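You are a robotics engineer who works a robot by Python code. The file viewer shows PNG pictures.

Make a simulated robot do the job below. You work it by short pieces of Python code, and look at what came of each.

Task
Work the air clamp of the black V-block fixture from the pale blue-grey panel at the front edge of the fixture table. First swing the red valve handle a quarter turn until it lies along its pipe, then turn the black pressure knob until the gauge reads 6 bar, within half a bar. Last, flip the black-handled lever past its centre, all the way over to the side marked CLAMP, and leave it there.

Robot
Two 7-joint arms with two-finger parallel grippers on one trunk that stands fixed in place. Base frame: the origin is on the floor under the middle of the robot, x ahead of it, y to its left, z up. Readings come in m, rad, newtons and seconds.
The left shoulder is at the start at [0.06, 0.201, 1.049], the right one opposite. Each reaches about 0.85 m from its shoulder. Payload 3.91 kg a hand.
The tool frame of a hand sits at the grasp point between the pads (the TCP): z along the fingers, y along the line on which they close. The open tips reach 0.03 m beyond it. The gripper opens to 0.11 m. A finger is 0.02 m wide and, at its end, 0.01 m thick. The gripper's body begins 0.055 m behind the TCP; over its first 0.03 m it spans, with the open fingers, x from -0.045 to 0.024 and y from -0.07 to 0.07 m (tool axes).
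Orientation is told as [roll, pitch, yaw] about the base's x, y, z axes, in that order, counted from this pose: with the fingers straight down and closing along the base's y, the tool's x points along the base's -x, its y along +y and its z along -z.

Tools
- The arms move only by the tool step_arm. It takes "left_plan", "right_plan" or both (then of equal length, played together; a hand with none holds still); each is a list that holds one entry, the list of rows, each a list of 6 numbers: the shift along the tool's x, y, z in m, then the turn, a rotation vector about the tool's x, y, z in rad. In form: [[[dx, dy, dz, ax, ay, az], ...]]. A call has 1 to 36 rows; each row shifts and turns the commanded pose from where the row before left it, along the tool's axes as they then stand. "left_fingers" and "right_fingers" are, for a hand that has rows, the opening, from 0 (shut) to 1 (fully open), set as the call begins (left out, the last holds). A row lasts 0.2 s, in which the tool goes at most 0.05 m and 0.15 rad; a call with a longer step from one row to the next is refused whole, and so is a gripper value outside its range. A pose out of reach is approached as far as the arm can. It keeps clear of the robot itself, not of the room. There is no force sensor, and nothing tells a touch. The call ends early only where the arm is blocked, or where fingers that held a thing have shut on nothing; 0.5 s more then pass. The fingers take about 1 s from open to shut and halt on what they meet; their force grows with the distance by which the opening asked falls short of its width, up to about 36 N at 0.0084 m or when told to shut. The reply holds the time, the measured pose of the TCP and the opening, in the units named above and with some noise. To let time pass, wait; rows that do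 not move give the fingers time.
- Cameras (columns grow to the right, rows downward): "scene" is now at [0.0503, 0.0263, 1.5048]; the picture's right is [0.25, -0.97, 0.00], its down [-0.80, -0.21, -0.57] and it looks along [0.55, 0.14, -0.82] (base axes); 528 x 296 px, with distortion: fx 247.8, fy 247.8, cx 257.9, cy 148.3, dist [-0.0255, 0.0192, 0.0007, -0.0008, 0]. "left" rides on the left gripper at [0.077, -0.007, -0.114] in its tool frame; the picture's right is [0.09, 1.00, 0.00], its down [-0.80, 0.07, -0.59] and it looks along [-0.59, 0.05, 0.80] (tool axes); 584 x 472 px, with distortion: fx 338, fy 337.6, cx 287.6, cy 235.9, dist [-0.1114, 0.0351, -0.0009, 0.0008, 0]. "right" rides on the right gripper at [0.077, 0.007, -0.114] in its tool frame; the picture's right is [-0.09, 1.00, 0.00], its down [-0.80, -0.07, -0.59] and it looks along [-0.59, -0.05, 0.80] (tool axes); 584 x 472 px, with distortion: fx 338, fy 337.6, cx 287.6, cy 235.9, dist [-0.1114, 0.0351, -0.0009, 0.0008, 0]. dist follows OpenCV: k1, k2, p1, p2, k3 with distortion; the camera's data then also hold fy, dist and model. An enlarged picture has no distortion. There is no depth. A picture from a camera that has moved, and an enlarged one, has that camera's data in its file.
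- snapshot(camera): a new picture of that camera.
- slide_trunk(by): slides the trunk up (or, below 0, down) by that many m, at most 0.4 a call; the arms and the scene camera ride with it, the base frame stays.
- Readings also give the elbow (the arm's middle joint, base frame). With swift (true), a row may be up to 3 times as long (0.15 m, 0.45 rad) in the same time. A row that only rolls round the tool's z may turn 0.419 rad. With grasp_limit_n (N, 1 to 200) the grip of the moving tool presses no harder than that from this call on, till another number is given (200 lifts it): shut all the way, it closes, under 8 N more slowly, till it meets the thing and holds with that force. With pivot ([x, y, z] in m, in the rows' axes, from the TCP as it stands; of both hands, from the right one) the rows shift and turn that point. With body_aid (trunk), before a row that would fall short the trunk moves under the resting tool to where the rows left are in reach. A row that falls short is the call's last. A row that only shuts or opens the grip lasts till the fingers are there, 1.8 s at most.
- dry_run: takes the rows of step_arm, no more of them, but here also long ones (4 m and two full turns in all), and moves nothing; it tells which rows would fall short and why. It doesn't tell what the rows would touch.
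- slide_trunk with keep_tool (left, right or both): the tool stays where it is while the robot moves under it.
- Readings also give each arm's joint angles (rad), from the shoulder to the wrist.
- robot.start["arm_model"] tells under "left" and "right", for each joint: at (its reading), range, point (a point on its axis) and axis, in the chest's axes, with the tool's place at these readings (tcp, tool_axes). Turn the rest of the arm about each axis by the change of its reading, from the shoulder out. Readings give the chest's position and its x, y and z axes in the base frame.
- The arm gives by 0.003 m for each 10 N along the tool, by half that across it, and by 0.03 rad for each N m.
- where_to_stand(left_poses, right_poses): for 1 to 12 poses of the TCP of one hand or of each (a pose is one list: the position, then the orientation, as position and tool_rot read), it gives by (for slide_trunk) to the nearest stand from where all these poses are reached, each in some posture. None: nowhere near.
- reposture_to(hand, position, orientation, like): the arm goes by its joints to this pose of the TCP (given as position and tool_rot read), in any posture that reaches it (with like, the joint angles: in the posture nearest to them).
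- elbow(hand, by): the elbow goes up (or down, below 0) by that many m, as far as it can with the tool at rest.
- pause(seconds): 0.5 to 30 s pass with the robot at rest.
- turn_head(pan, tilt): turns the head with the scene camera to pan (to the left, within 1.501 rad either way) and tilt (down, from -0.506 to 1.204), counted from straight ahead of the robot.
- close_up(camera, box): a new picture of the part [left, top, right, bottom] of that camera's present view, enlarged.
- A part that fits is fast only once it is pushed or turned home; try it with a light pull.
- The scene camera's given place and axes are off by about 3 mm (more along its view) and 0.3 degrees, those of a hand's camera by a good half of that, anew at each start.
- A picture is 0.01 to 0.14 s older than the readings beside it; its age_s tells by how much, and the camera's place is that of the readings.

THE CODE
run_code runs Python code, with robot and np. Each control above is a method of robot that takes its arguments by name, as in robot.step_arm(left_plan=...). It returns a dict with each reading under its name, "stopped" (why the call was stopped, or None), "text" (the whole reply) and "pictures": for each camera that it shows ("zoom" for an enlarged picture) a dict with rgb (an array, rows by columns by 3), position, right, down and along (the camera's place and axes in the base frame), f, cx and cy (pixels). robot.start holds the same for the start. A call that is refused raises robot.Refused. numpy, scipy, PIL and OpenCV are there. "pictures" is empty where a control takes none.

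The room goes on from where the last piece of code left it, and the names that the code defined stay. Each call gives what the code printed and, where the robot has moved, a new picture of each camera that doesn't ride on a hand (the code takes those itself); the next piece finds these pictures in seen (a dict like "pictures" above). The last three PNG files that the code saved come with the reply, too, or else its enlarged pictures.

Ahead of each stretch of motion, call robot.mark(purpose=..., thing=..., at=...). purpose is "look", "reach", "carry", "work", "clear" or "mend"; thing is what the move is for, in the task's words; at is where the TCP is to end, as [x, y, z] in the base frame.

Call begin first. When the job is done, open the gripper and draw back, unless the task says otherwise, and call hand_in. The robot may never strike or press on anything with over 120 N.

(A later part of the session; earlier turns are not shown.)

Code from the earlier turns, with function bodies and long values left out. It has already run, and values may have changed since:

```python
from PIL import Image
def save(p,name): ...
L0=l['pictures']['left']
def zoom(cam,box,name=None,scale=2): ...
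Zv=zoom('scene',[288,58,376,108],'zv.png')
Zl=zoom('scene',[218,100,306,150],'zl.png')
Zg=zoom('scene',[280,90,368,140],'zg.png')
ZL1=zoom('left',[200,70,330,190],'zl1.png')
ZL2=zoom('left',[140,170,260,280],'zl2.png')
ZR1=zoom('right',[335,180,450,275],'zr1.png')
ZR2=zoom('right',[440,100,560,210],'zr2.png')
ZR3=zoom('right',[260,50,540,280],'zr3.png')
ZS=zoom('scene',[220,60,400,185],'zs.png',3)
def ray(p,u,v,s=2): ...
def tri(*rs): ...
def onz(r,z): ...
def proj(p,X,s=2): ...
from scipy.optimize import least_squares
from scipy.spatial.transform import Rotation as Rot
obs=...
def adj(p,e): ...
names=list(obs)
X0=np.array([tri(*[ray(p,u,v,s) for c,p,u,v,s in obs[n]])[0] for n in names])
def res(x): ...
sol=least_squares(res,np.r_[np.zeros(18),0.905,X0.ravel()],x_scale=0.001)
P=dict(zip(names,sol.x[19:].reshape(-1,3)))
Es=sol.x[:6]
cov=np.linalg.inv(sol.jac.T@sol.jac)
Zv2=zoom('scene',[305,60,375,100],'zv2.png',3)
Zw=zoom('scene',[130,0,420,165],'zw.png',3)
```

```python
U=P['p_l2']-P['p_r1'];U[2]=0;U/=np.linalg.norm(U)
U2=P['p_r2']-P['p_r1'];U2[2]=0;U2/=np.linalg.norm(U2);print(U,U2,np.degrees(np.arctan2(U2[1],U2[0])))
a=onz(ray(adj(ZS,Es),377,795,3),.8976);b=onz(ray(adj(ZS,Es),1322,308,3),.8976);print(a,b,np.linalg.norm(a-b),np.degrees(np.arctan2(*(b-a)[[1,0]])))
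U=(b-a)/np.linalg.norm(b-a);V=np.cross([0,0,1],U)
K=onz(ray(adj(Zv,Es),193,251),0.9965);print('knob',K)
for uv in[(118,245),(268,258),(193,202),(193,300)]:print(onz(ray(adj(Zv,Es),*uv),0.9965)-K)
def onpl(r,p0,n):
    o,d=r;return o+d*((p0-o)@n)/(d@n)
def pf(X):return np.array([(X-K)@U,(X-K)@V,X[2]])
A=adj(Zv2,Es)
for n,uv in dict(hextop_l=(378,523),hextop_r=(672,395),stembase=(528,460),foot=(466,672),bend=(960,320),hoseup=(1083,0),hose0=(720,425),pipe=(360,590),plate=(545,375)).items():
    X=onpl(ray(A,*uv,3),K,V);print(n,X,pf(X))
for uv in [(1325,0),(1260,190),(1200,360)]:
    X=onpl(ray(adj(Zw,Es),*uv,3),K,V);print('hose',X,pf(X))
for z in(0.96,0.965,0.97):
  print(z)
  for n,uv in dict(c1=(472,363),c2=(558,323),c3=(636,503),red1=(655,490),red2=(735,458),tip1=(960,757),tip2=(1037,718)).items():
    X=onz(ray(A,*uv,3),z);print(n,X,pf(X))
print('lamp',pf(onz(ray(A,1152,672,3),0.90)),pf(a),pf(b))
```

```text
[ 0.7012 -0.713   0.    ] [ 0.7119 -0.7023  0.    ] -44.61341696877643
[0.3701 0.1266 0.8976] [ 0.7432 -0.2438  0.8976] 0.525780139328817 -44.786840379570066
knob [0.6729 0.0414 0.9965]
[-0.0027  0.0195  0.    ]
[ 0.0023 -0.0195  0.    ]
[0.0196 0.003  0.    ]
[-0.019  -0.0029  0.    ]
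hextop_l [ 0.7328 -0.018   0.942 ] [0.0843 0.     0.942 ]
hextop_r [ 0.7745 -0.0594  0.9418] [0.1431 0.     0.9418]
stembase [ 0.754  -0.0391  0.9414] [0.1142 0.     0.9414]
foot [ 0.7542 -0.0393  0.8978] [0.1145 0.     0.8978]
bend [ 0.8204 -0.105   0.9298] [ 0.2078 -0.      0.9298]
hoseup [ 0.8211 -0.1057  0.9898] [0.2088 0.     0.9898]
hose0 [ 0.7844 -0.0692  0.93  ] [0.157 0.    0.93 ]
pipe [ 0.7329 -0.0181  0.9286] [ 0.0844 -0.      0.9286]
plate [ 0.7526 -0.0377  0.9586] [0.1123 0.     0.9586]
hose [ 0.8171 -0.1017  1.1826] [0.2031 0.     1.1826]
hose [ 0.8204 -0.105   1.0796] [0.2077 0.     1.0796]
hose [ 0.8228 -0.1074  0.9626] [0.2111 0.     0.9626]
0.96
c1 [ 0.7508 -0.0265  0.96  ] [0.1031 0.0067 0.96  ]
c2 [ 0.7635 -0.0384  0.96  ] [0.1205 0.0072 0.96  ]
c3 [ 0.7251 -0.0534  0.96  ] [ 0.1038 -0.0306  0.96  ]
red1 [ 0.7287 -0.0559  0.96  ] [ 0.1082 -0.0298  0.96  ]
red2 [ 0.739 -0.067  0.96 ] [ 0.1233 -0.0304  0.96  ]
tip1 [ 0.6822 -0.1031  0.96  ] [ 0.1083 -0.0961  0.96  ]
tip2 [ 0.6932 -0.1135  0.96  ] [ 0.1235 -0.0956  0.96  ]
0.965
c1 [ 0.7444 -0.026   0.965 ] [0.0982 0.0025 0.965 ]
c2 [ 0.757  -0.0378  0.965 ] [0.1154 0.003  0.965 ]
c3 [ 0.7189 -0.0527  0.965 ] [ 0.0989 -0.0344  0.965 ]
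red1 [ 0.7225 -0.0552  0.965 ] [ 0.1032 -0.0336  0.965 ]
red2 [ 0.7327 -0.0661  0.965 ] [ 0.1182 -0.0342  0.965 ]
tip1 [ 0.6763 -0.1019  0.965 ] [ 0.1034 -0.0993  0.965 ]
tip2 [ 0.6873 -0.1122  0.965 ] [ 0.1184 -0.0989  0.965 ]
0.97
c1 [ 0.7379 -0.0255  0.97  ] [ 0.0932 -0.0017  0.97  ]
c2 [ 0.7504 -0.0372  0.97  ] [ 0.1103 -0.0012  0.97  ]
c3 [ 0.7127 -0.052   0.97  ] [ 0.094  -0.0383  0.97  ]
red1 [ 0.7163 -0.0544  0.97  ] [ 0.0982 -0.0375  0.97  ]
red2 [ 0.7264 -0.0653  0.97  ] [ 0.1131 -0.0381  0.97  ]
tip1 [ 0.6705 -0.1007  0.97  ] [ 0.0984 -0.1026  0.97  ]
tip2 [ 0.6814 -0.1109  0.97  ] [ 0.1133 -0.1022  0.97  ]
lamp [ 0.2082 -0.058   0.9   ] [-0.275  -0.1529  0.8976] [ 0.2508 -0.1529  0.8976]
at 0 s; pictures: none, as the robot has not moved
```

```python
R_ref=np.diag([-1.,1,-1])
def rpy2R(r):return Rot.from_euler('xyz',r).as_matrix()@R_ref
def R2rpy(R):return Rot.from_matrix(R@R_ref.T).as_euler('xyz')
def Rz(a):return Rot.from_euler('z',a,degrees=True).as_matrix()
def dirv(a):return np.array([np.cos(np.radians(a)),np.sin(np.radians(a)),0])
def pose_R(yaw,tilt=0,lean=180):
    ax=np.cross([0,0,1],dirv(lean))
    return Rot.from_rotvec(ax*np.radians(tilt)).as_matrix()@Rz(yaw)@R_ref
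def rows_from(p,R,poses):
    rows=[]
    for p2,R2 in poses:
        rows.append([float(v) for v in np.r_[R.T@(p2-p),Rot.from_matrix(R.T@R2).as_rotvec()]]);p,R=p2,R2
    return rows
def pl(p,R):return [float(v) for v in np.r_[p,R2rpy(R)]]
PV=np.array([0.754,-0.039,0.956])
for name,poses in {
 'knob':[pl([0.673,0.0414,1.005],pose_R(y)) for y in(-90,-45,0,45,90)],
 'lever':[pl(np.array([0.5244,0.1489,0.985])+0.085*dirv(a),pose_R(a-180)) for a in(190,225,260)]}.items():
    for h in('left','right'):
        print(name,h,robot.where_to_stand(**{h+'_poses':poses})['text'])
for t in(0,10,15,20,30,40):
  for a in (225,135,315):
    print(t,a,robot.where_to_stand(right_poses=[pl(PV+0.06*dirv(a)+[0,0,0.015],pose_R(a-180,t,195))])['text'])
```

```text
knob left by: None
knob right by: None
lever left by: 0.0
lever right by: None
0 225 by: None
0 135 by: None
0 315 by: None
10 225 by: None
10 135 by: None
10 315 by: None
15 225 by: None
15 135 by: None
15 315 by: None
20 225 by: 0.0
20 135 by: None
20 315 by: None
30 225 by: 0.0
30 135 by: 0.0
30 315 by: None
40 225 by: 0.0
40 135 by: 0.0
40 315 by: None
at 0 s; pictures: scene
```

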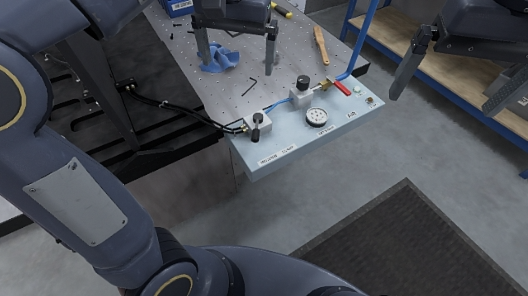

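```python
AM=robot.start['arm_model']
def fk(h,q,st=None,allp=False):
    st=st or robot.start
    m=AM[h];R=np.eye(3);t=np.zeros(3);pts=[]
    for i in range(7):
        ax=np.array(m['axis'][i]);ax/=np.linalg.norm(ax);p=np.array(m['point'][i])
        pts.append(R@p+t)
        Ri=Rot.from_rotvec(ax*(q[i]-m['at'][i])).as_matrix()
        t=R@(p-Ri@p)+t;R=R@Ri
    C=np.array(st['chest axes']).T;c=np.array(st['chest position'])
    p=C@(R@np.array(m['tcp'])+t)+c;Rt=C@R@np.array(m['tool_axes']).T
    if allp:return p,Rt,[C@x+c for x in pts]
    return p,Rt
for h in('left','right'):
    p,Rt,pts=fk(h,robot.start[h+'_joint angles'],allp=True);print(p,R2rpy(Rt),np.array(pts))
for h in('left','right'):
  for t in(0,5,10,15,20,25,30):
    lean=165 if h=='left' else 200
    print(h,t,[robot.where_to_stand(**{h+'_poses':[pl([0.673,0.0414,1.0],pose_R(y,t,lean))]})['text'] for y in(-90,0,90)])
```

```text
[0.4072 0.1528 1.2366] [ 0.0045 -0.0069 -0.0009] [[0.0589 0.146  0.8983]
 [0.0589 0.2012 1.0495]
 [0.0805 0.2251 1.1456]
 [0.1308 0.2808 1.37  ]
 [0.2188 0.2397 1.3929]
 [0.4057 0.1519 1.4416]
 [0.4062 0.1522 1.3716]]
[ 0.334  -0.1616  1.2902] [ 0.007  -0.0064 -0.0017] [[ 0.059  -0.1464  0.8983]
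 [ 0.059  -0.2016  1.0494]
 [ 0.0698 -0.2365  1.1441]
 [ 0.0953 -0.318   1.3648]
 [ 0.1713 -0.2683  1.4065]
 [ 0.3327 -0.163   1.4951]
 [ 0.3332 -0.1625  1.4252]]
left 0 ['by: None', 'by: None', 'by: None']
left 5 ['by: None', 'by: None', 'by: None']
left 10 ['by: 0.0', 'by: 0.0', 'by: 0.0']
left 15 ['by: 0.0', 'by: 0.0', 'by: 0.0']
left 20 ['by: 0.0', 'by: 0.0', 'by: 0.0']
left 25 ['by: 0.0', 'by: 0.0', 'by: 0.0']
left 30 ['by: 0.0', 'by: 0.0', 'by: 0.0']
right 0 ['by: None', 'by: None', 'by: None']
right 5 ['by: None', 'by: None', 'by: None']
right 10 ['by: None', 'by: None', 'by: None']
right 15 ['by: None', 'by: None', 'by: None']
right 20 ['by: 0.0', 'by: 0.0', 'by: 0.0']
right 25 ['by: 0.0', 'by: 0.0', 'by: 0.0']
right 30 ['by: 0.0', 'by: 0.0', 'by: 0.0']
at 0 s; pictures: scene
```

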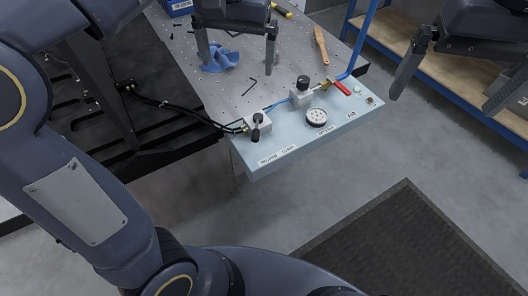

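```python
ST=robot.start
def cur(h,st=None):
    st=st or ST
    return np.array(st[h+'_position']),rpy2R(st[h+'_tool_rot'])
def dry(h,poses):
    p,R=cur(h)
    return robot.dry_run(**{h+'_plan':[rows_from(p,R,poses)]})['text']
for t in(0,3,5,7,10):
    print(t,dry('left',[(np.array([0.673,0.0414,1.003]),pose_R(0,t,165))]))
for t,a in[(15,225),(20,225),(20,135),(25,135),(40,315),(45,315),(50,315)]:
    print(t,a,dry('right',[(PV+0.06*dirv(a)+[0,0,0.015],pose_R(45 if a>200 else -45,t,192))]))
```

```text
0 every row is in reach
3 every row is in reach
5 every row is in reach
7 every row is in reach
10 every row is in reach
15 225 every row is in reach
20 225 every row is in reach
20 135 every row is in reach
25 135 every row is in reach
40 315 every row is in reach
45 315 every row is in reach
50 315 every row is in reach
at 0 s; pictures: scene
```

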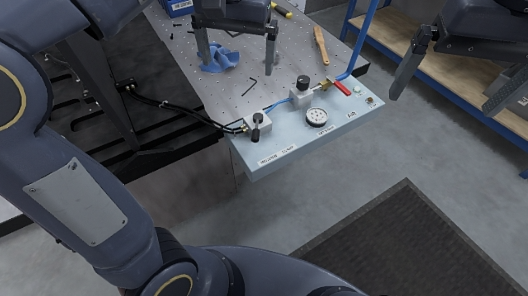

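```python
for dx in(0.005,0.01,0.02,0.04):
    print(dx,dry('left',[(np.array([0.673+dx,0.0414,1.003]),pose_R(0,0,165))]))
for dz in(0.03,0.06):
    print(dz,dry('left',[(np.array([0.673,0.0414,1.003+dz]),pose_R(0,0,165))]))
for t,a in[(0,225),(5,225),(10,225),(10,135),(15,135),(25,315),(30,315),(35,315)]:
    print(t,a,dry('right',[(PV+0.06*dirv(a)+[0,0,0.015],pose_R(45 if a>200 else -45,t,192))]))
```

```text
0.005 left hand would fall short: row 1 (row 1: joint 4 at its end (1 is at the shoulder); short by 0.008 m and 0.0 rad; the last pose is in reach with the trunk moved by 0.05 m; with body_aid the robot looks for a place from which the rows are in reach)
0.01 left hand would fall short: row 1 (row 1: joint 4 at its end (1 is at the shoulder); short by 0.017 m and 0.0 rad; the last pose is in reach with the trunk moved by 0.05 m; with body_aid the robot looks for a place from which the rows are in reach)
0.02 left hand would fall short: row 1 (row 1: joint 4 at its end (1 is at the shoulder); short by 0.031 m and 0.0 rad; no clear posture reaches the last pose from here; it does with the tool turned by [0.0, -0.524, 0.0] rad about the base axes; with body_aid the robot looks for a place from which the rows are in reach)
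0.04 left hand would fall short: row 1 (row 1: joint 4 at its end (1 is at the shoulder); short by 0.06 m and 0.0 rad; no clear posture reaches the last pose from here; it does with the tool turned by [0.0, -0.524, 0.0] rad about the base axes; with body_aid the robot looks for a place from which the rows are in reach)
0.03 left hand would fall short: row 1 (row 1: joint 4 at its end (1 is at the shoulder); short by 0.012 m and 0.0 rad; the last pose is in reach with the trunk moved by 0.05 m; with body_aid the robot looks for a place from which the rows are in reach)
0.06 left hand would fall short: row 1 (row 1: joint 4 at its end (1 is at the shoulder); short by 0.026 m and 0.0 rad; no clear posture reaches the last pose from here; it does with the tool turned by [0.0, -0.524, 0.0] rad about the base axes; with body_aid the robot looks for a place from which the rows are in reach)
0 225 right hand would fall short: row 1 (row 1: joint 4 at its end (1 is at the shoulder); short by 0.035 m and 0.052 rad; no clear posture reaches the last pose from here; it does with the tool turned by [0.367, -0.367, 0.0] rad about the base axes; with body_aid the robot looks for a place from which the rows are in reach)
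5 225 right hand would fall short: row 1 (row 1: joint 4 at its end (1 is at the shoulder); short by 0.007 m and 0.017 rad; the last pose is in reach with the trunk moved by 0.05 m; with body_aid the robot looks for a place from which the rows are in reach)
10 225 every row is in reach
10 135 right hand would fall short: row 1 (row 1: joint 4 at its end (1 is at the shoulder); short by 0.01 m and 0.017 rad; the last pose is in reach with the trunk moved by 0.05 m; with body_aid the robot looks for a place from which the rows are in reach)
15 135 every row is in reach
25 315 right hand would fall short: row 1 (row 1: joint 4 at its end (1 is at the shoulder); short by 0.025 m and 0.035 rad; no clear posture reaches the last pose from here; it does with the tool turned by [0.349, -0.384, 0.122] rad about the base axes; with body_aid the robot looks for a place from which the rows are in reach)
30 315 every row is in reach
35 315 every row is in reach
at 0 s; pictures: scene
```

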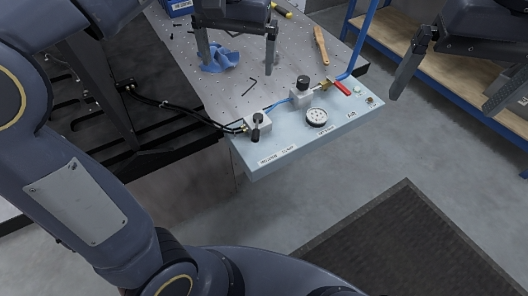

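```python
robot.mark(purpose="reach",thing="red valve handle",at=[0.708,-0.085,0.975])
ST=robot.slide_trunk(by=0.09,keep_tool="both");print(ST['text'])
for h in('left','right'):
    p,Rt=fk(h,ST[h+'_joint angles'],ST);print(p,R2rpy(Rt))
```

```text
time: 2.0
left_position: [0.4157, 0.1613, 1.2354]
left_tool_rot: [-0.003, 0.002, -0.002]
left_opening: 0.1101
left_joint angles: [-0.4, 0.213, 0.007, 1.562, -0.328, 1.51, 0.452]
left_elbow: [0.127, 0.2865, 1.4588]
right_position: [0.3437, -0.1547, 1.291]
right_tool_rot: [-0.001, 0.002, -0.001]
right_opening: 0.1101
right_joint angles: [0.101, 0.017, 0.637, 1.613, -0.311, 1.688, 0.529]
right_elbow: [0.0668, -0.318, 1.4545]
trunk travel left (down, up): [-0.583, 0.007]
chest position: [0.0081, 0.0065, 1.1421]
chest axes: [[1.0, 0.0, -0.0073], [0.0, 1.0, -0.006], [0.0073, 0.006, 1.0]]
head pan, tilt: [0.251, 0.962]
[0.4079 0.1543 1.2352] [ 0.0035 -0.0053  0.0023]
[ 0.3348 -0.1613  1.2888] [ 0.0032 -0.0046 -0.0026]
at 2 s; pictures: scene
```

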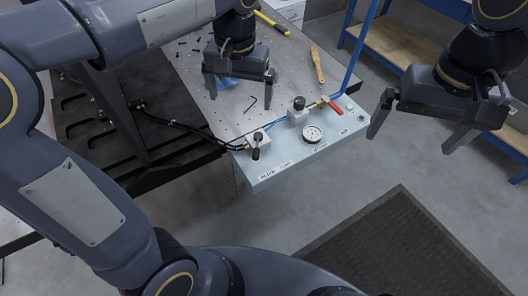

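```python
Zv3=zoom('scene',[280,82,368,132],'zv3.png',3)
Zf=zoom('scene',[0,0,300,170],'zf.png',3)
Za=zoom('scene',[180,0,528,196],'za.png',3)
print({k:(v if k!='rgb' else v.shape) for k,v in Zv3.items()})
print(tri(ray(Zw,8,470,3),ray(L0,572,207,1)))
```

```text
{'position': array([0.0514, 0.0274, 1.594 ]), 'right': array([ 0.2484, -0.9687,  0.0039]), 'down': array([-0.7984, -0.207 , -0.5654]), 'along': array([ 0.5485,  0.1373, -0.8248]), 'f': 1453.7, 'cx': -126.1, 'cy': 391.6, 'age_s': 0.027, 'rgb': (296, 528, 3)}
(array([0.5698, 0.6065, 0.9224]), array([0.0078, 0.0078]))
at 2 s; pictures: zv3.png, zf.png, za.png
```

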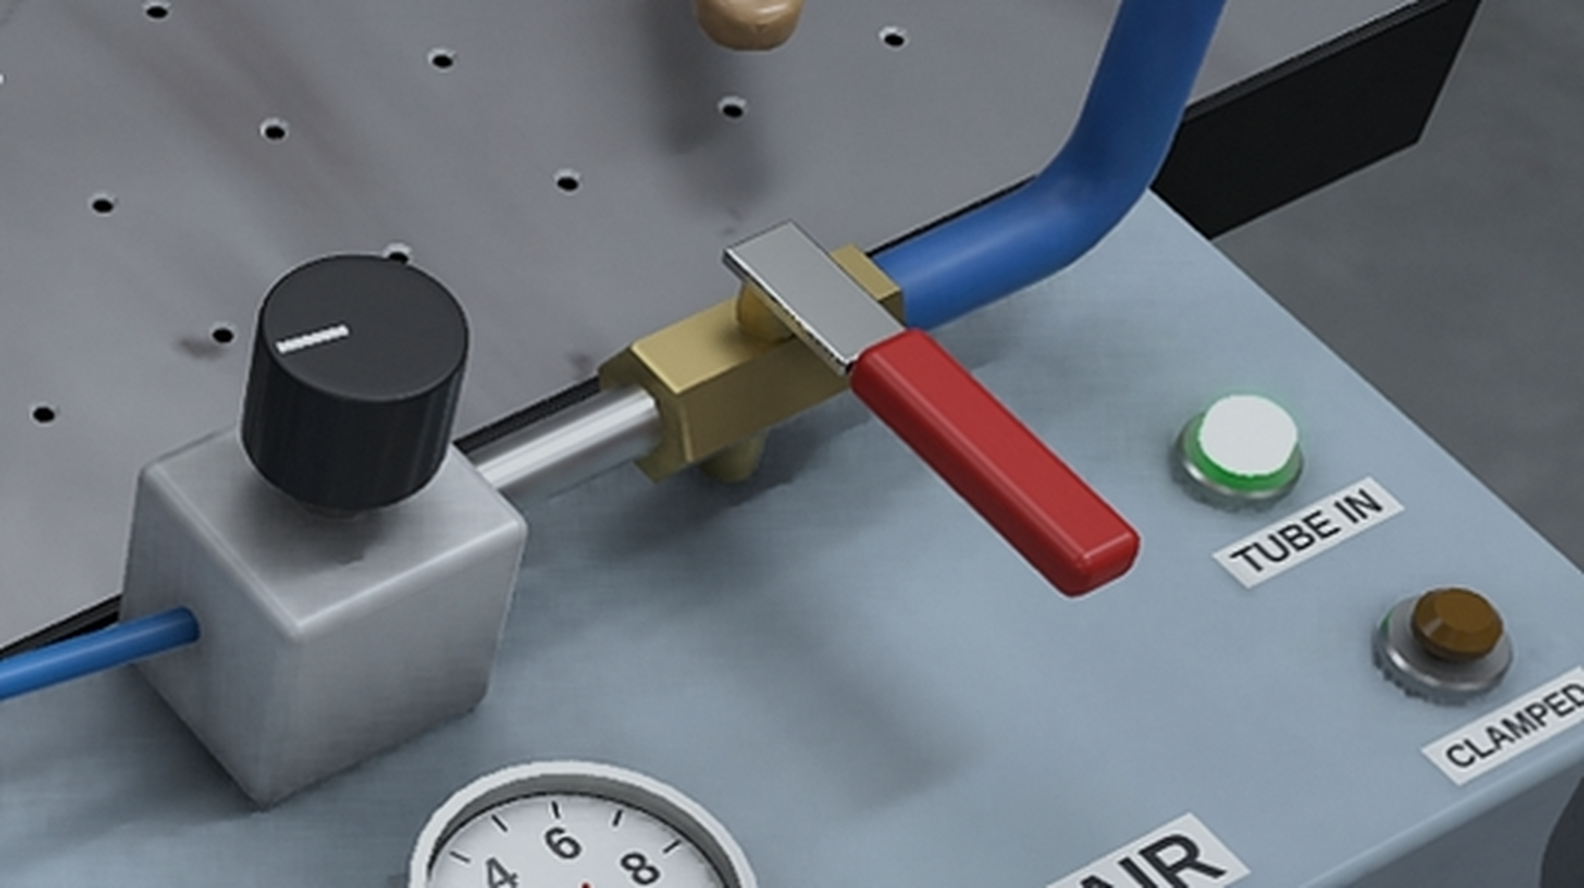

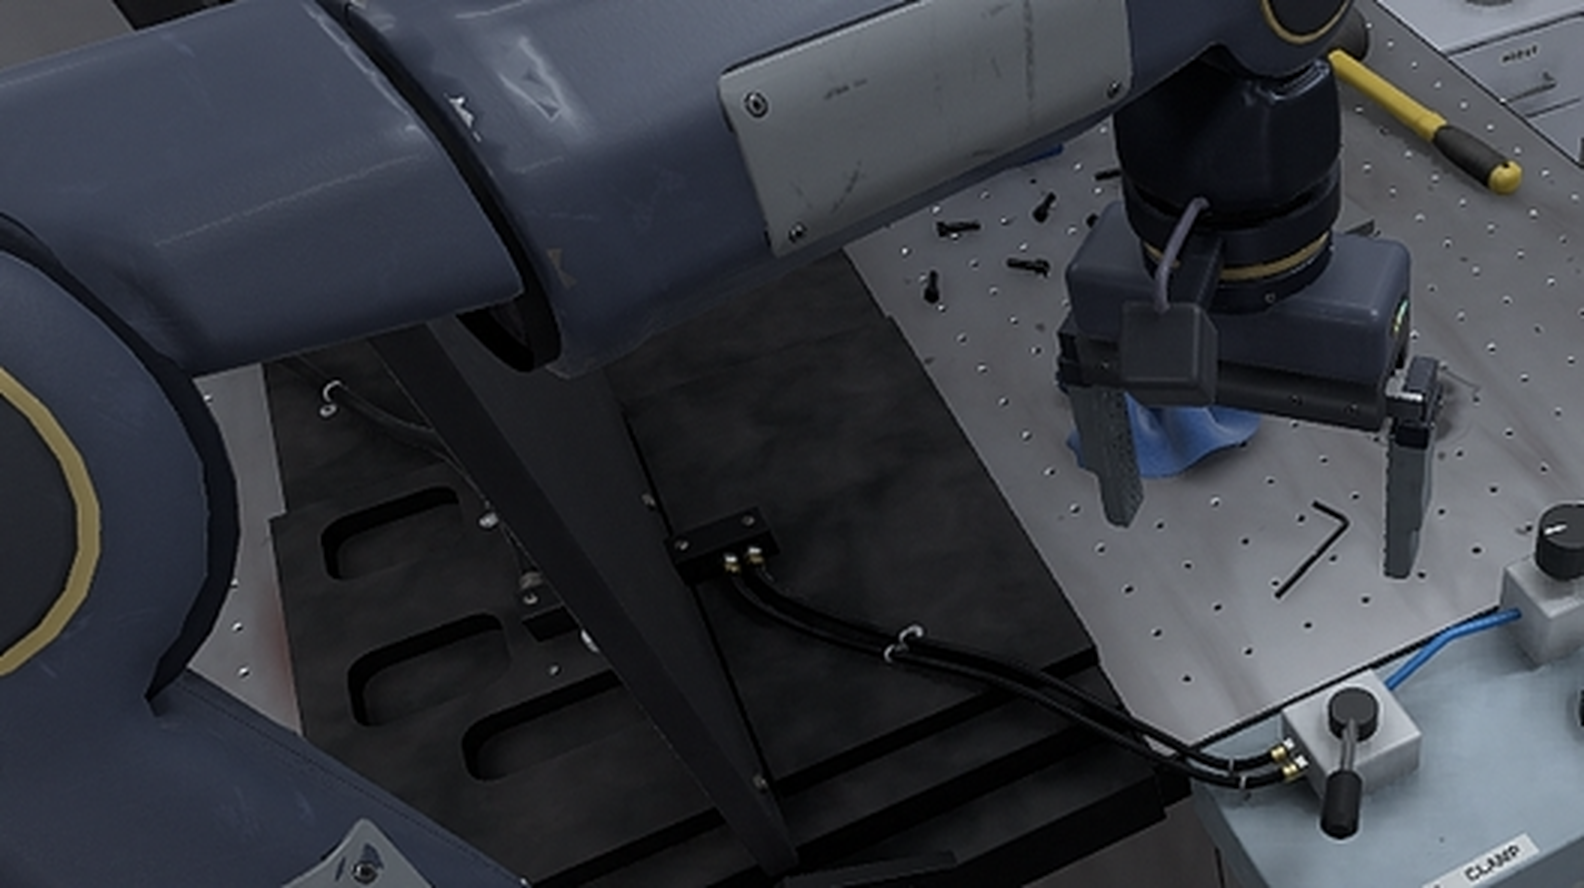

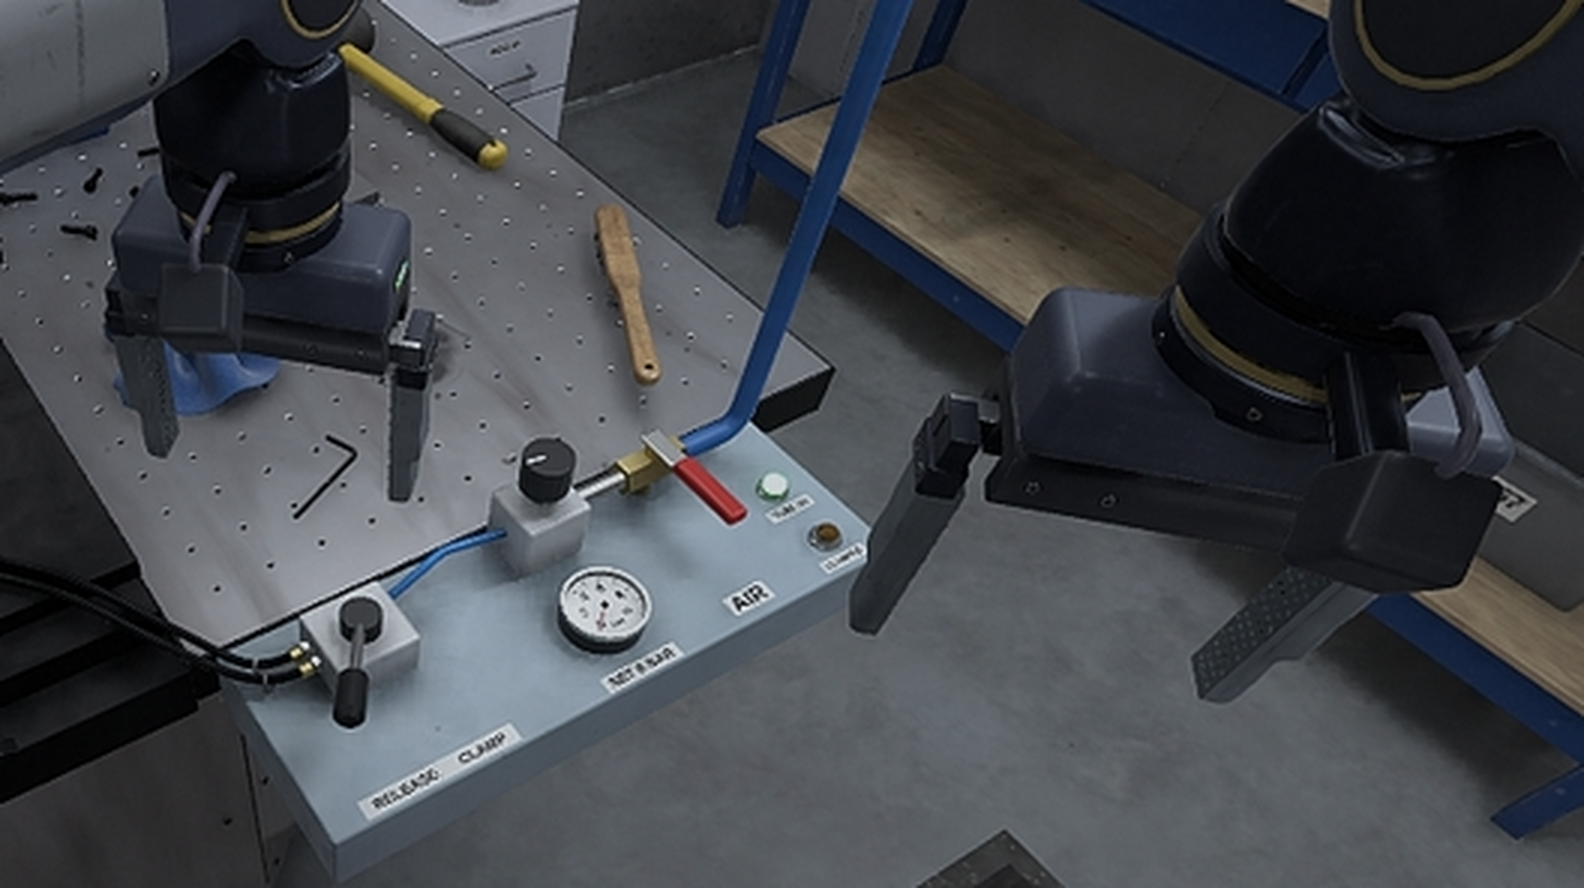

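```python
def ease(n,ramp=2.5):
    w=np.minimum(1,np.minimum((np.arange(n)+0.7)/ramp,(n-np.arange(n)-0.5)/ramp));return np.cumsum(w)/w.sum()
def line(p0,R0,p1,R1,n):
    rv=Rot.from_matrix(R1@R0.T).as_rotvec()
    return [(p0+(p1-p0)*s,Rot.from_rotvec(rv*s).as_matrix()@R0) for s in ease(n)]
def go(h,poses,fingers=None,start=None,**kw):
    global ST
    p,R=start if start is not None else cur(h)
    a={h+'_plan':[rows_from(p,R,poses)]}
    if fingers is not None:a[h+'_fingers']=fingers
    ST=robot.step_arm(**a,**kw)
    print('stopped',ST['stopped'],'t',ST['time']);
    for k in('position','tool_rot','opening','joint angles','elbow'):print(k,ST[h+'_'+k])
    print('err',np.array(ST[h+'_position'])-poses[-1][0],Rot.from_matrix(cur(h)[1]@poses[-1][1].T).as_rotvec(),'chest',ST['chest position'])
    return ST
Rg=pose_R(45,20,225)
G=PV+0.065*dirv(225)-0.018*Rg[:,2]
Ppre=G-0.075*Rg[:,2]
path=line(*cur('right'),Ppre,Rg,13)
d=dry('right',path);print(G,Ppre,d)
if d.startswith('every'):
    robot.mark(purpose="reach",thing="red valve handle",at=[float(v) for v in G])
    go('right',path,0.45)
    R1=robot.snapshot(camera='right')['pictures']['right'];Image.fromarray(R1['rgb']).resize((1168,944),Image.LANCZOS).save('r1.png')
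```

```text
[ 0.7037 -0.0893  0.9729] [ 0.6855 -0.1075  1.0434] every row is in reach
stopped None t 5.5
position [0.6835, -0.1072, 1.0436]
tool_rot [0.003, -0.352, 0.775]
opening 0.0499
joint angles [0.157, 1.044, 0.641, 0.981, -0.771, 1.075, -0.356]
elbow [0.3469, -0.3018, 1.2858]
err [-0.002   0.0003  0.0002] [ 0.0041 -0.0001 -0.0094] chest [0.0095, 0.0073, 1.1433]
at 6 s; pictures: scene, r1.png
```

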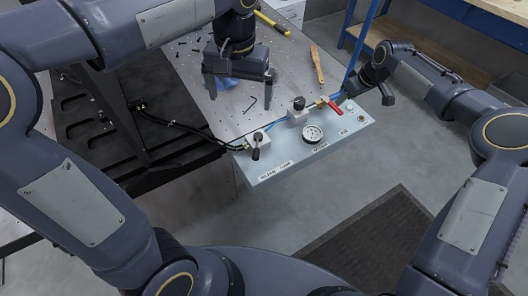

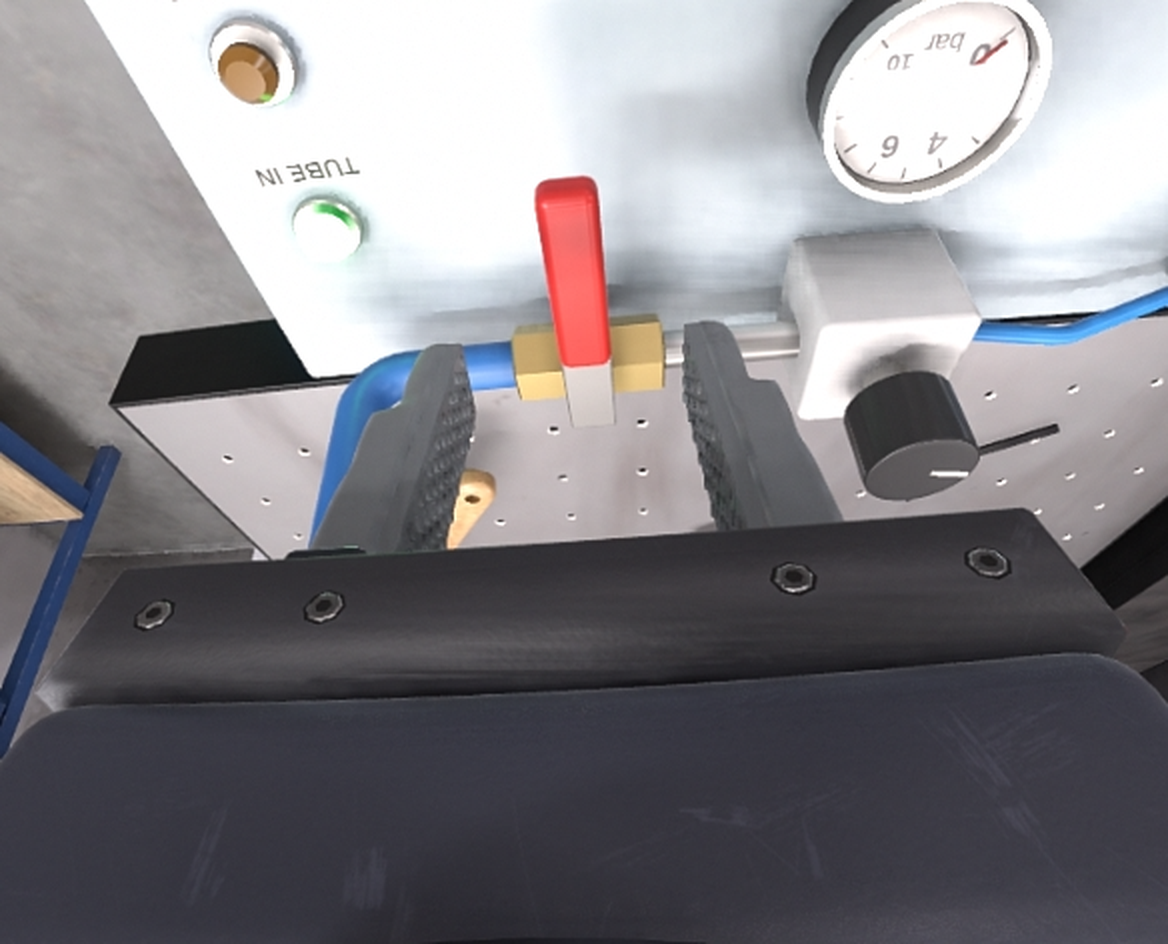

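```python
H1=zoom('right',[215,80,365,225],'h1.png')
H2=zoom('right',[365,105,515,255],'h2.png')
H3=zoom('right',[110,75,280,285],'h3.png')
```

```text
at 6 s; pictures: h1.png, h2.png, h3.png
```

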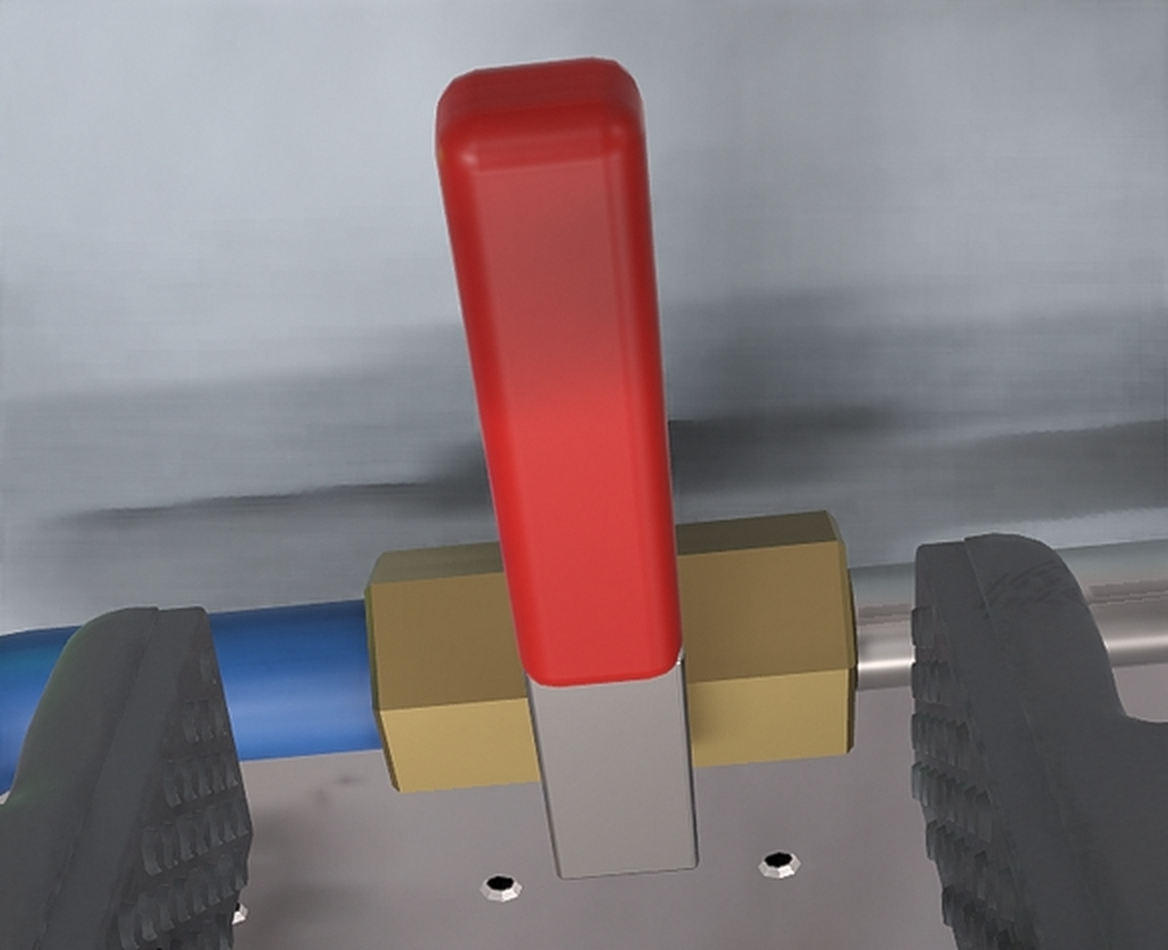

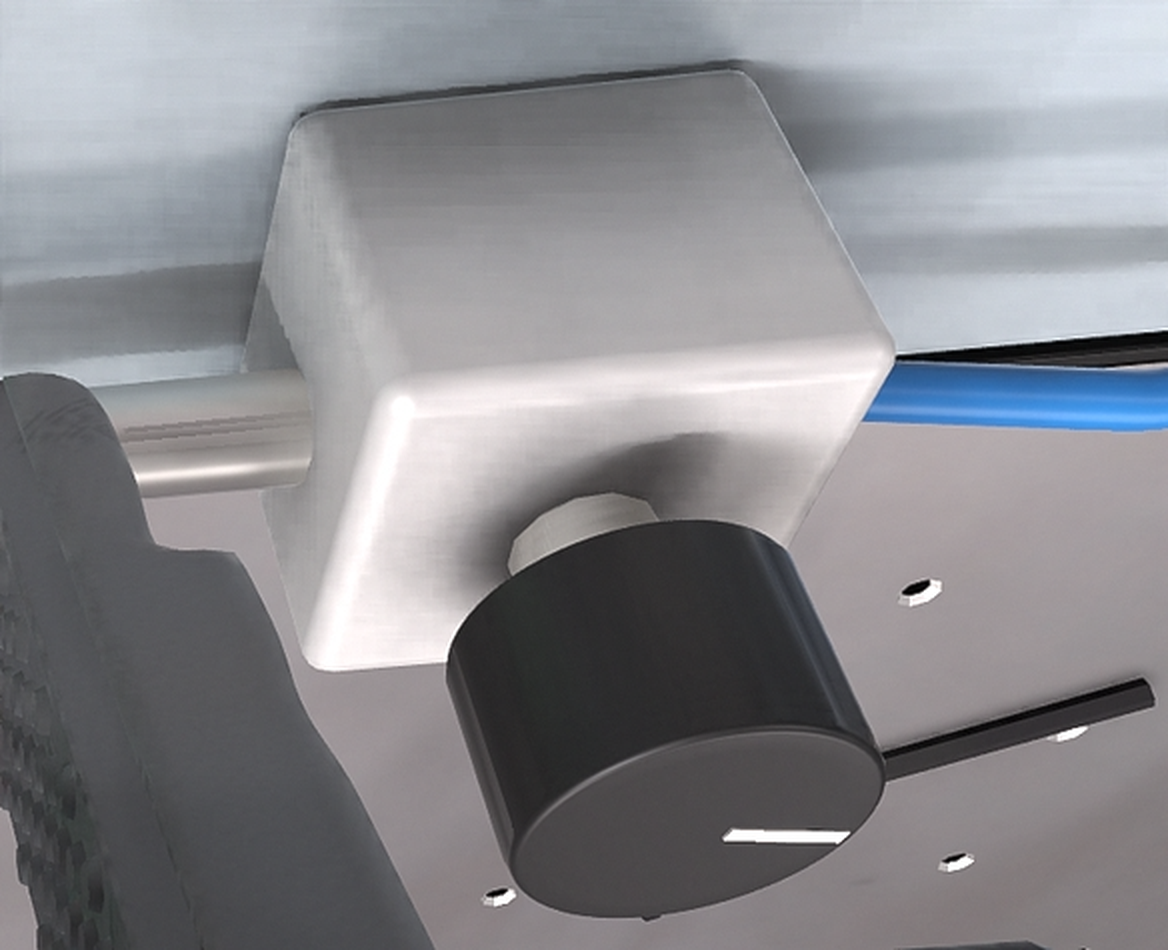

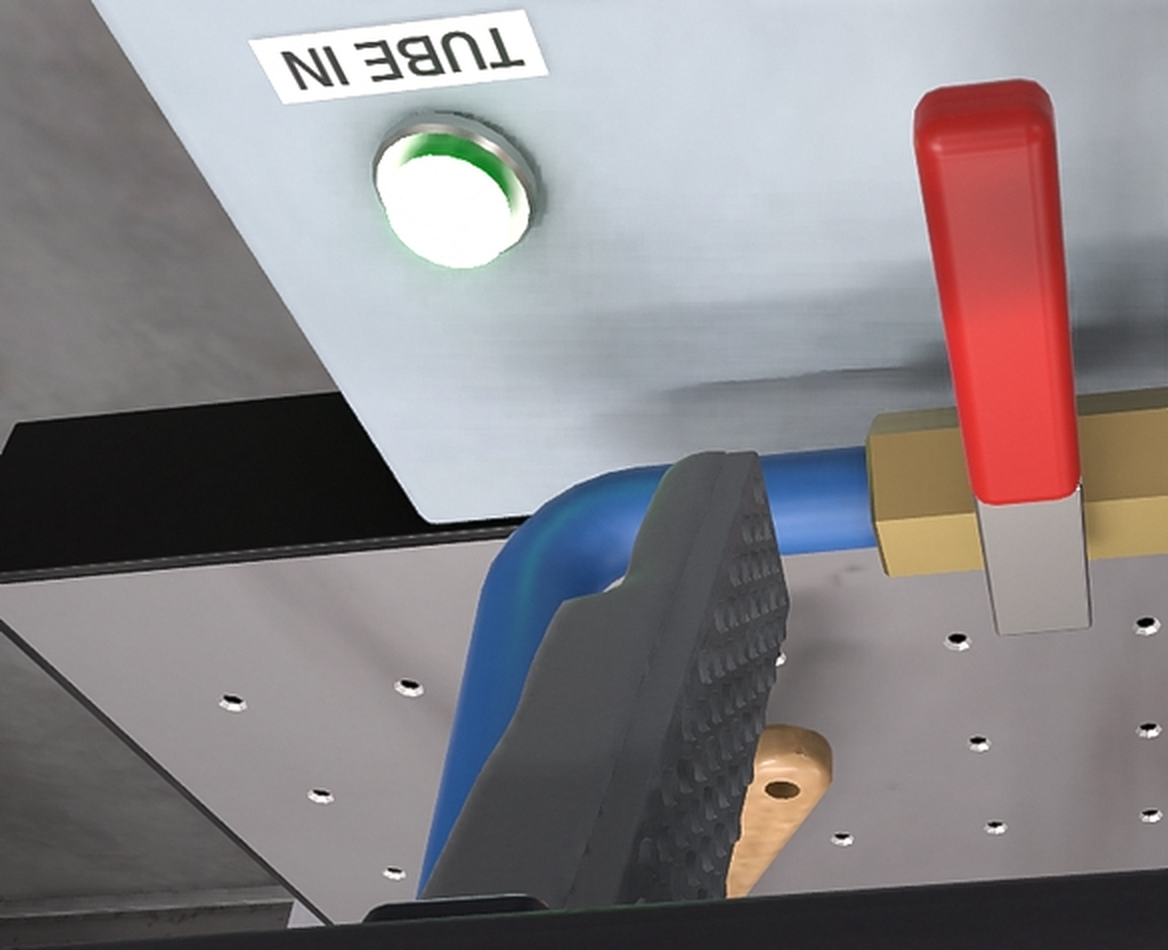

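```python
obs.update({
'c1':[('s',Zv2,472,363,3),('t',Zv3,726,252,3),('q',H1,696,868,2)],
'c2':[('s',Zv2,558,323,3),('t',Zv3,791,220,3),('q',H1,561,878,2)],
'hx1':[('s',Zv2,345,493,3),('t',Zv3,634,345,3),('q',H1,846,753,2)],
'hx2':[('s',Zv2,410,553,3),('t',Zv3,680,393,3),('q',H1,851,668,2)],
'hx3':[('s',Zv2,706,424,3),('t',Zv3,902,290,3),('q',H1,381,710,2)],
'hx4':[('s',Zv2,641,365,3),('t',Zv3,853,243,3),('q',H1,399,792,2)],
'rt':[('s',Zv2,963,750,3),('t',Zv3,1082,558,3),('q',H1,622,137,2)],
'ru':[('s',Zv2,1031,718,3),('t',Zv3,1133,535,3),('q',H1,461,152,2)],
'p_t1':[('s',Zv2,1122,787,3),('t',Zv3,1213,554,3),('q',H3,549,75,2)],
'p_t2':[('s',Zv2,1333,687,3),('t',Zv3,1370,477,3),('q',H3,283,104,2)],
'p_t3':[('s',Zv2,1380,728,3),('t',Zv3,1405,510,3),('q',H3,249,41,2)],
'p_t4':[('s',Zv2,1169,830,3),('t',Zv3,1248,588,3),('q',H3,526,10,2)],
'brush':[('s',Zv2,500,32,3),('q',H3,782,790,2)],
})
obs['m1']+=[('t',Zv3,347,330,3),('q',H2,727,835,2)]
obs['m2']+=[('t',Zv3,278,348,3),('q',H2,846,837,2)]
obs['r1']+=[('t',Zv3,297,633,3),('q',H2,885,352,2)]
obs['r2']+=[('t',Zv3,522,523,3),('q',H2,392,398,2)]
cams=['s','l','r','t','q']
def bundle():
    names=list(obs);nc=len(cams)
    X0=np.array([tri(*[ray(p,u,v,s) for c,p,u,v,s in obs[n]])[0] for n in names])
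    def res(x):
        E={c:x[6*i:6*i+6] for i,c in enumerate(cams)};zp=x[6*nc];X=x[6*nc+1:].reshape(-1,3);r=[]
        for n,Xi in zip(names,X):
            for c,p,u,v,s in obs[n]:
                r+=list((proj(adj(p,E[c]),Xi,s)-[u,v])/(5 if n[0] in 'br' and len(n)==2 else 1.7))
            if n.startswith('p_'): r.append((Xi[2]-zp)/0.0004)
        for c in cams:
            e=E[c]
            if c=='s': r+=list(e[:3]/0.003)+list(e[3:]/0.005)
            elif c=='t': e=e-E['s'];r+=list(e[:3]/0.001)+list(e[3:]/0.001)
            else: r+=list(e[:3]/0.002)+list(e[3:]/0.004)
        return np.array(r)
    sol=least_squares(res,np.r_[np.zeros(6*nc),0.9,X0.ravel()],x_scale=0.001,max_nfev=8)
    return sol,{c:sol.x[6*i:6*i+6] for i,c in enumerate(cams)},dict(zip(names,sol.x[6*nc+1:].reshape(-1,3)))
sol,E,P=bundle();print(sol.cost,E)
for n in P:print(n,P[n],pf(P[n]))
# finger tips in tool frame
p,R=cur('right')
for uv in[(204,608),(917,546),(252,832)]:
    X=onpl(ray(H1,*uv),p+0.03*R[:,2],R[:,2]);print('tip',R.T@(X-p))
Hq=adj(H3,E['q'])
for uv in[(425,880),(478,600)]:
    o,d=ray(Hq,*uv);print('hose edge',pf(onpl((o,d),K,V)))
```

```text
18.36337228443828 {'s': array([-0.0024, -0.0016, -0.0007,  0.0029, -0.0001,  0.0034]), 'l': array([-0.0024, -0.0009,  0.0015, -0.002 , -0.0004, -0.0005]), 'r': array([ 0.0018, -0.0004, -0.0012, -0.0004,  0.002 , -0.0053]), 't': array([-0.0024, -0.0017, -0.0008,  0.003 , -0.    ,  0.0034]), 'q': array([ 0.0016,  0.002 ,  0.0001, -0.0012,  0.0032, -0.0032])}
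hub [0.5224 0.1474 0.9569] [-0.1816 -0.0308  0.9569]
tip [0.4197 0.129  0.9769] [-0.2415 -0.1162  0.9769]
rodhub [0.5136 0.1459 0.9572] [-0.1867 -0.0381  0.9572]
p_spot [0.4765 0.0771 0.8998] [-0.1646 -0.113   0.8998]
b1 [0.5262 0.1049 0.9384] [-0.1489 -0.0583  0.9384]
b2 [0.5226 0.1943 0.9375] [-0.2145  0.0027  0.9375]
gauge [ 0.6057 -0.0242  0.9199] [-0.0015 -0.0939  0.9199]
r1 [0.6324 0.0411 0.9524] [-0.0286 -0.0288  0.9524]
r2 [0.6726 0.0025 0.9515] [ 0.0271 -0.0278  0.9515]
r3 [0.6677 0.0773 0.9529] [-0.0291  0.0218  0.9529]
m1 [0.668  0.0434 0.9992] [-0.0049 -0.002   0.9992]
m2 [0.6598 0.0553 0.9994] [-0.0191  0.0006  0.9994]
p_l1 [ 0.5488 -0.0315  0.9   ] [-0.0367 -0.1392  0.9   ]
p_l2 [ 0.5985 -0.0808  0.9   ] [ 0.0333 -0.1392  0.9   ]
p_l3 [ 0.5887 -0.0904  0.9   ] [ 0.033  -0.1529  0.9   ]
p_l4 [ 0.5393 -0.0409  0.8999] [-0.0369 -0.1525  0.8999]
p_a1 [ 0.6493 -0.1148  0.9   ] [ 0.0933 -0.1275  0.9   ]
p_a2 [ 0.6778 -0.1432  0.9   ] [ 0.1335 -0.1275  0.9   ]
p_r1 [0.4022 0.1188 0.9   ] [-0.2467 -0.1358  0.9   ]
p_r2 [0.4947 0.0276 0.9   ] [-0.1168 -0.1354  0.9   ]
c1 [ 0.7531 -0.0275  0.9584] [0.1054 0.0076 0.9584]
c2 [ 0.7654 -0.0395  0.9584] [0.1226 0.0077 0.9584]
hx1 [ 0.7384 -0.0132  0.9421] [0.085  0.0074 0.9421]
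hx2 [ 0.7268 -0.0244  0.9423] [ 0.0846 -0.0087  0.9423]
hx3 [ 0.7677 -0.0659  0.9429] [ 0.1428 -0.0094  0.9429]
hx4 [ 0.7792 -0.0548  0.9429] [0.1432 0.0066 0.9429]
rt [ 0.6795 -0.1039  0.9629] [ 0.107  -0.0985  0.9629]
ru [ 0.6894 -0.1132  0.9622] [ 0.1206 -0.0981  0.9622]
p_t1 [ 0.7516 -0.1436  0.8999] [ 0.1861 -0.0758  0.8999]
p_t2 [ 0.7833 -0.1754  0.9001] [ 0.2311 -0.0761  0.9001]
p_t3 [ 0.7755 -0.183   0.9   ] [ 0.2309 -0.087   0.9   ]
p_t4 [ 0.7436 -0.1512  0.8999] [ 0.1858 -0.0869  0.8999]
brush [ 0.8635 -0.0254  0.9391] [0.1823 0.0869 0.9391]
tip [ 0.0117 -0.0278  0.03  ]
tip [0.0121 0.0237 0.03  ]
tip [-0.0074 -0.0277  0.03  ]
hose edge [ 0.2201 -0.      1.0054]
hose edge [ 0.2212 -0.      0.9452]
at 6 s; pictures: none, as the robot has not moved
```

```python
p,R=cur('right')
for uv,z in [((541,140),0.961),((582,420),0.96),((603,660),0.96),((628,873),0.9584)]:
    X=onz(ray(H1,*uv),z);print(X,pf(X),R.T@(X-p))
PV=np.array([0.7530,-0.0396,0.957])-0.0015*U
RG=0.058
def vpose(a,tilt,lean,r=RG,depth=0.021):
    z=-(np.cos(np.radians(tilt))*np.array([0,0,1.])+np.sin(np.radians(tilt))*dirv(lean))
    y=np.cross(z,dirv(a));y/=np.linalg.norm(y);x=np.cross(y,z)
    return PV+r*dirv(a)-depth*z,np.c_[x,y,z]
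Gv=vpose(225.2,13,225);print(Gv[0],R2rpy(Gv[1]))
path=line(p,R,*Gv,6)
ccw=[vpose(225.2+90*s,13+21*s,225-65*min(1,1.5*s)) for s in np.linspace(0,1,16)[1:]]
cw=[vpose(225.2-90*s,13+3*s,225-55*s) for s in np.linspace(0,1,16)[1:]]
print(dry('right',path+ccw));print(dry('right',path+cw))
robot.mark(purpose="reach",thing="red valve handle",at=[float(v) for v in Gv[0]])
go('right',path)
H4=zoom('right',[190,100,390,280],'h4.png')
Zv4=zoom('scene',[280,70,385,130],'zv4.png',2)
```

```text
[ 0.6835 -0.1097  0.961 ] [ 0.1139 -0.0998  0.961 ] [ 0.0301 -0.002   0.0769]
[ 0.7051 -0.0869  0.96  ] [ 0.1132 -0.0684  0.96  ] [ 0.001  -0.0008  0.0887]
[ 0.7294 -0.0633  0.96  ] [ 0.1138 -0.0345  0.96  ] [-0.0308 -0.001   0.1004]
[ 0.7583 -0.0342  0.9584] [0.1138 0.0066 0.9584] [-0.0688 -0.0005  0.116 ]
[ 0.7077 -0.083   0.9775] [-0.0008 -0.2269  0.7891]
every row is in reach
every row is in reach
stopped None t 7.0
position [0.7097, -0.0836, 0.9783]
tool_rot [-0.002, -0.22, 0.796]
opening 0.0499
joint angles [0.026, 1.279, 0.56, 0.672, -0.801, 1.201, -0.421]
elbow [0.3831, -0.2405, 1.2271]
err [ 0.002  -0.0006  0.0008] [-0.0057  0.004   0.0067] chest [0.0098, 0.0075, 1.1433]
at 7 s; pictures: scene, h4.png, zv4.png
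```

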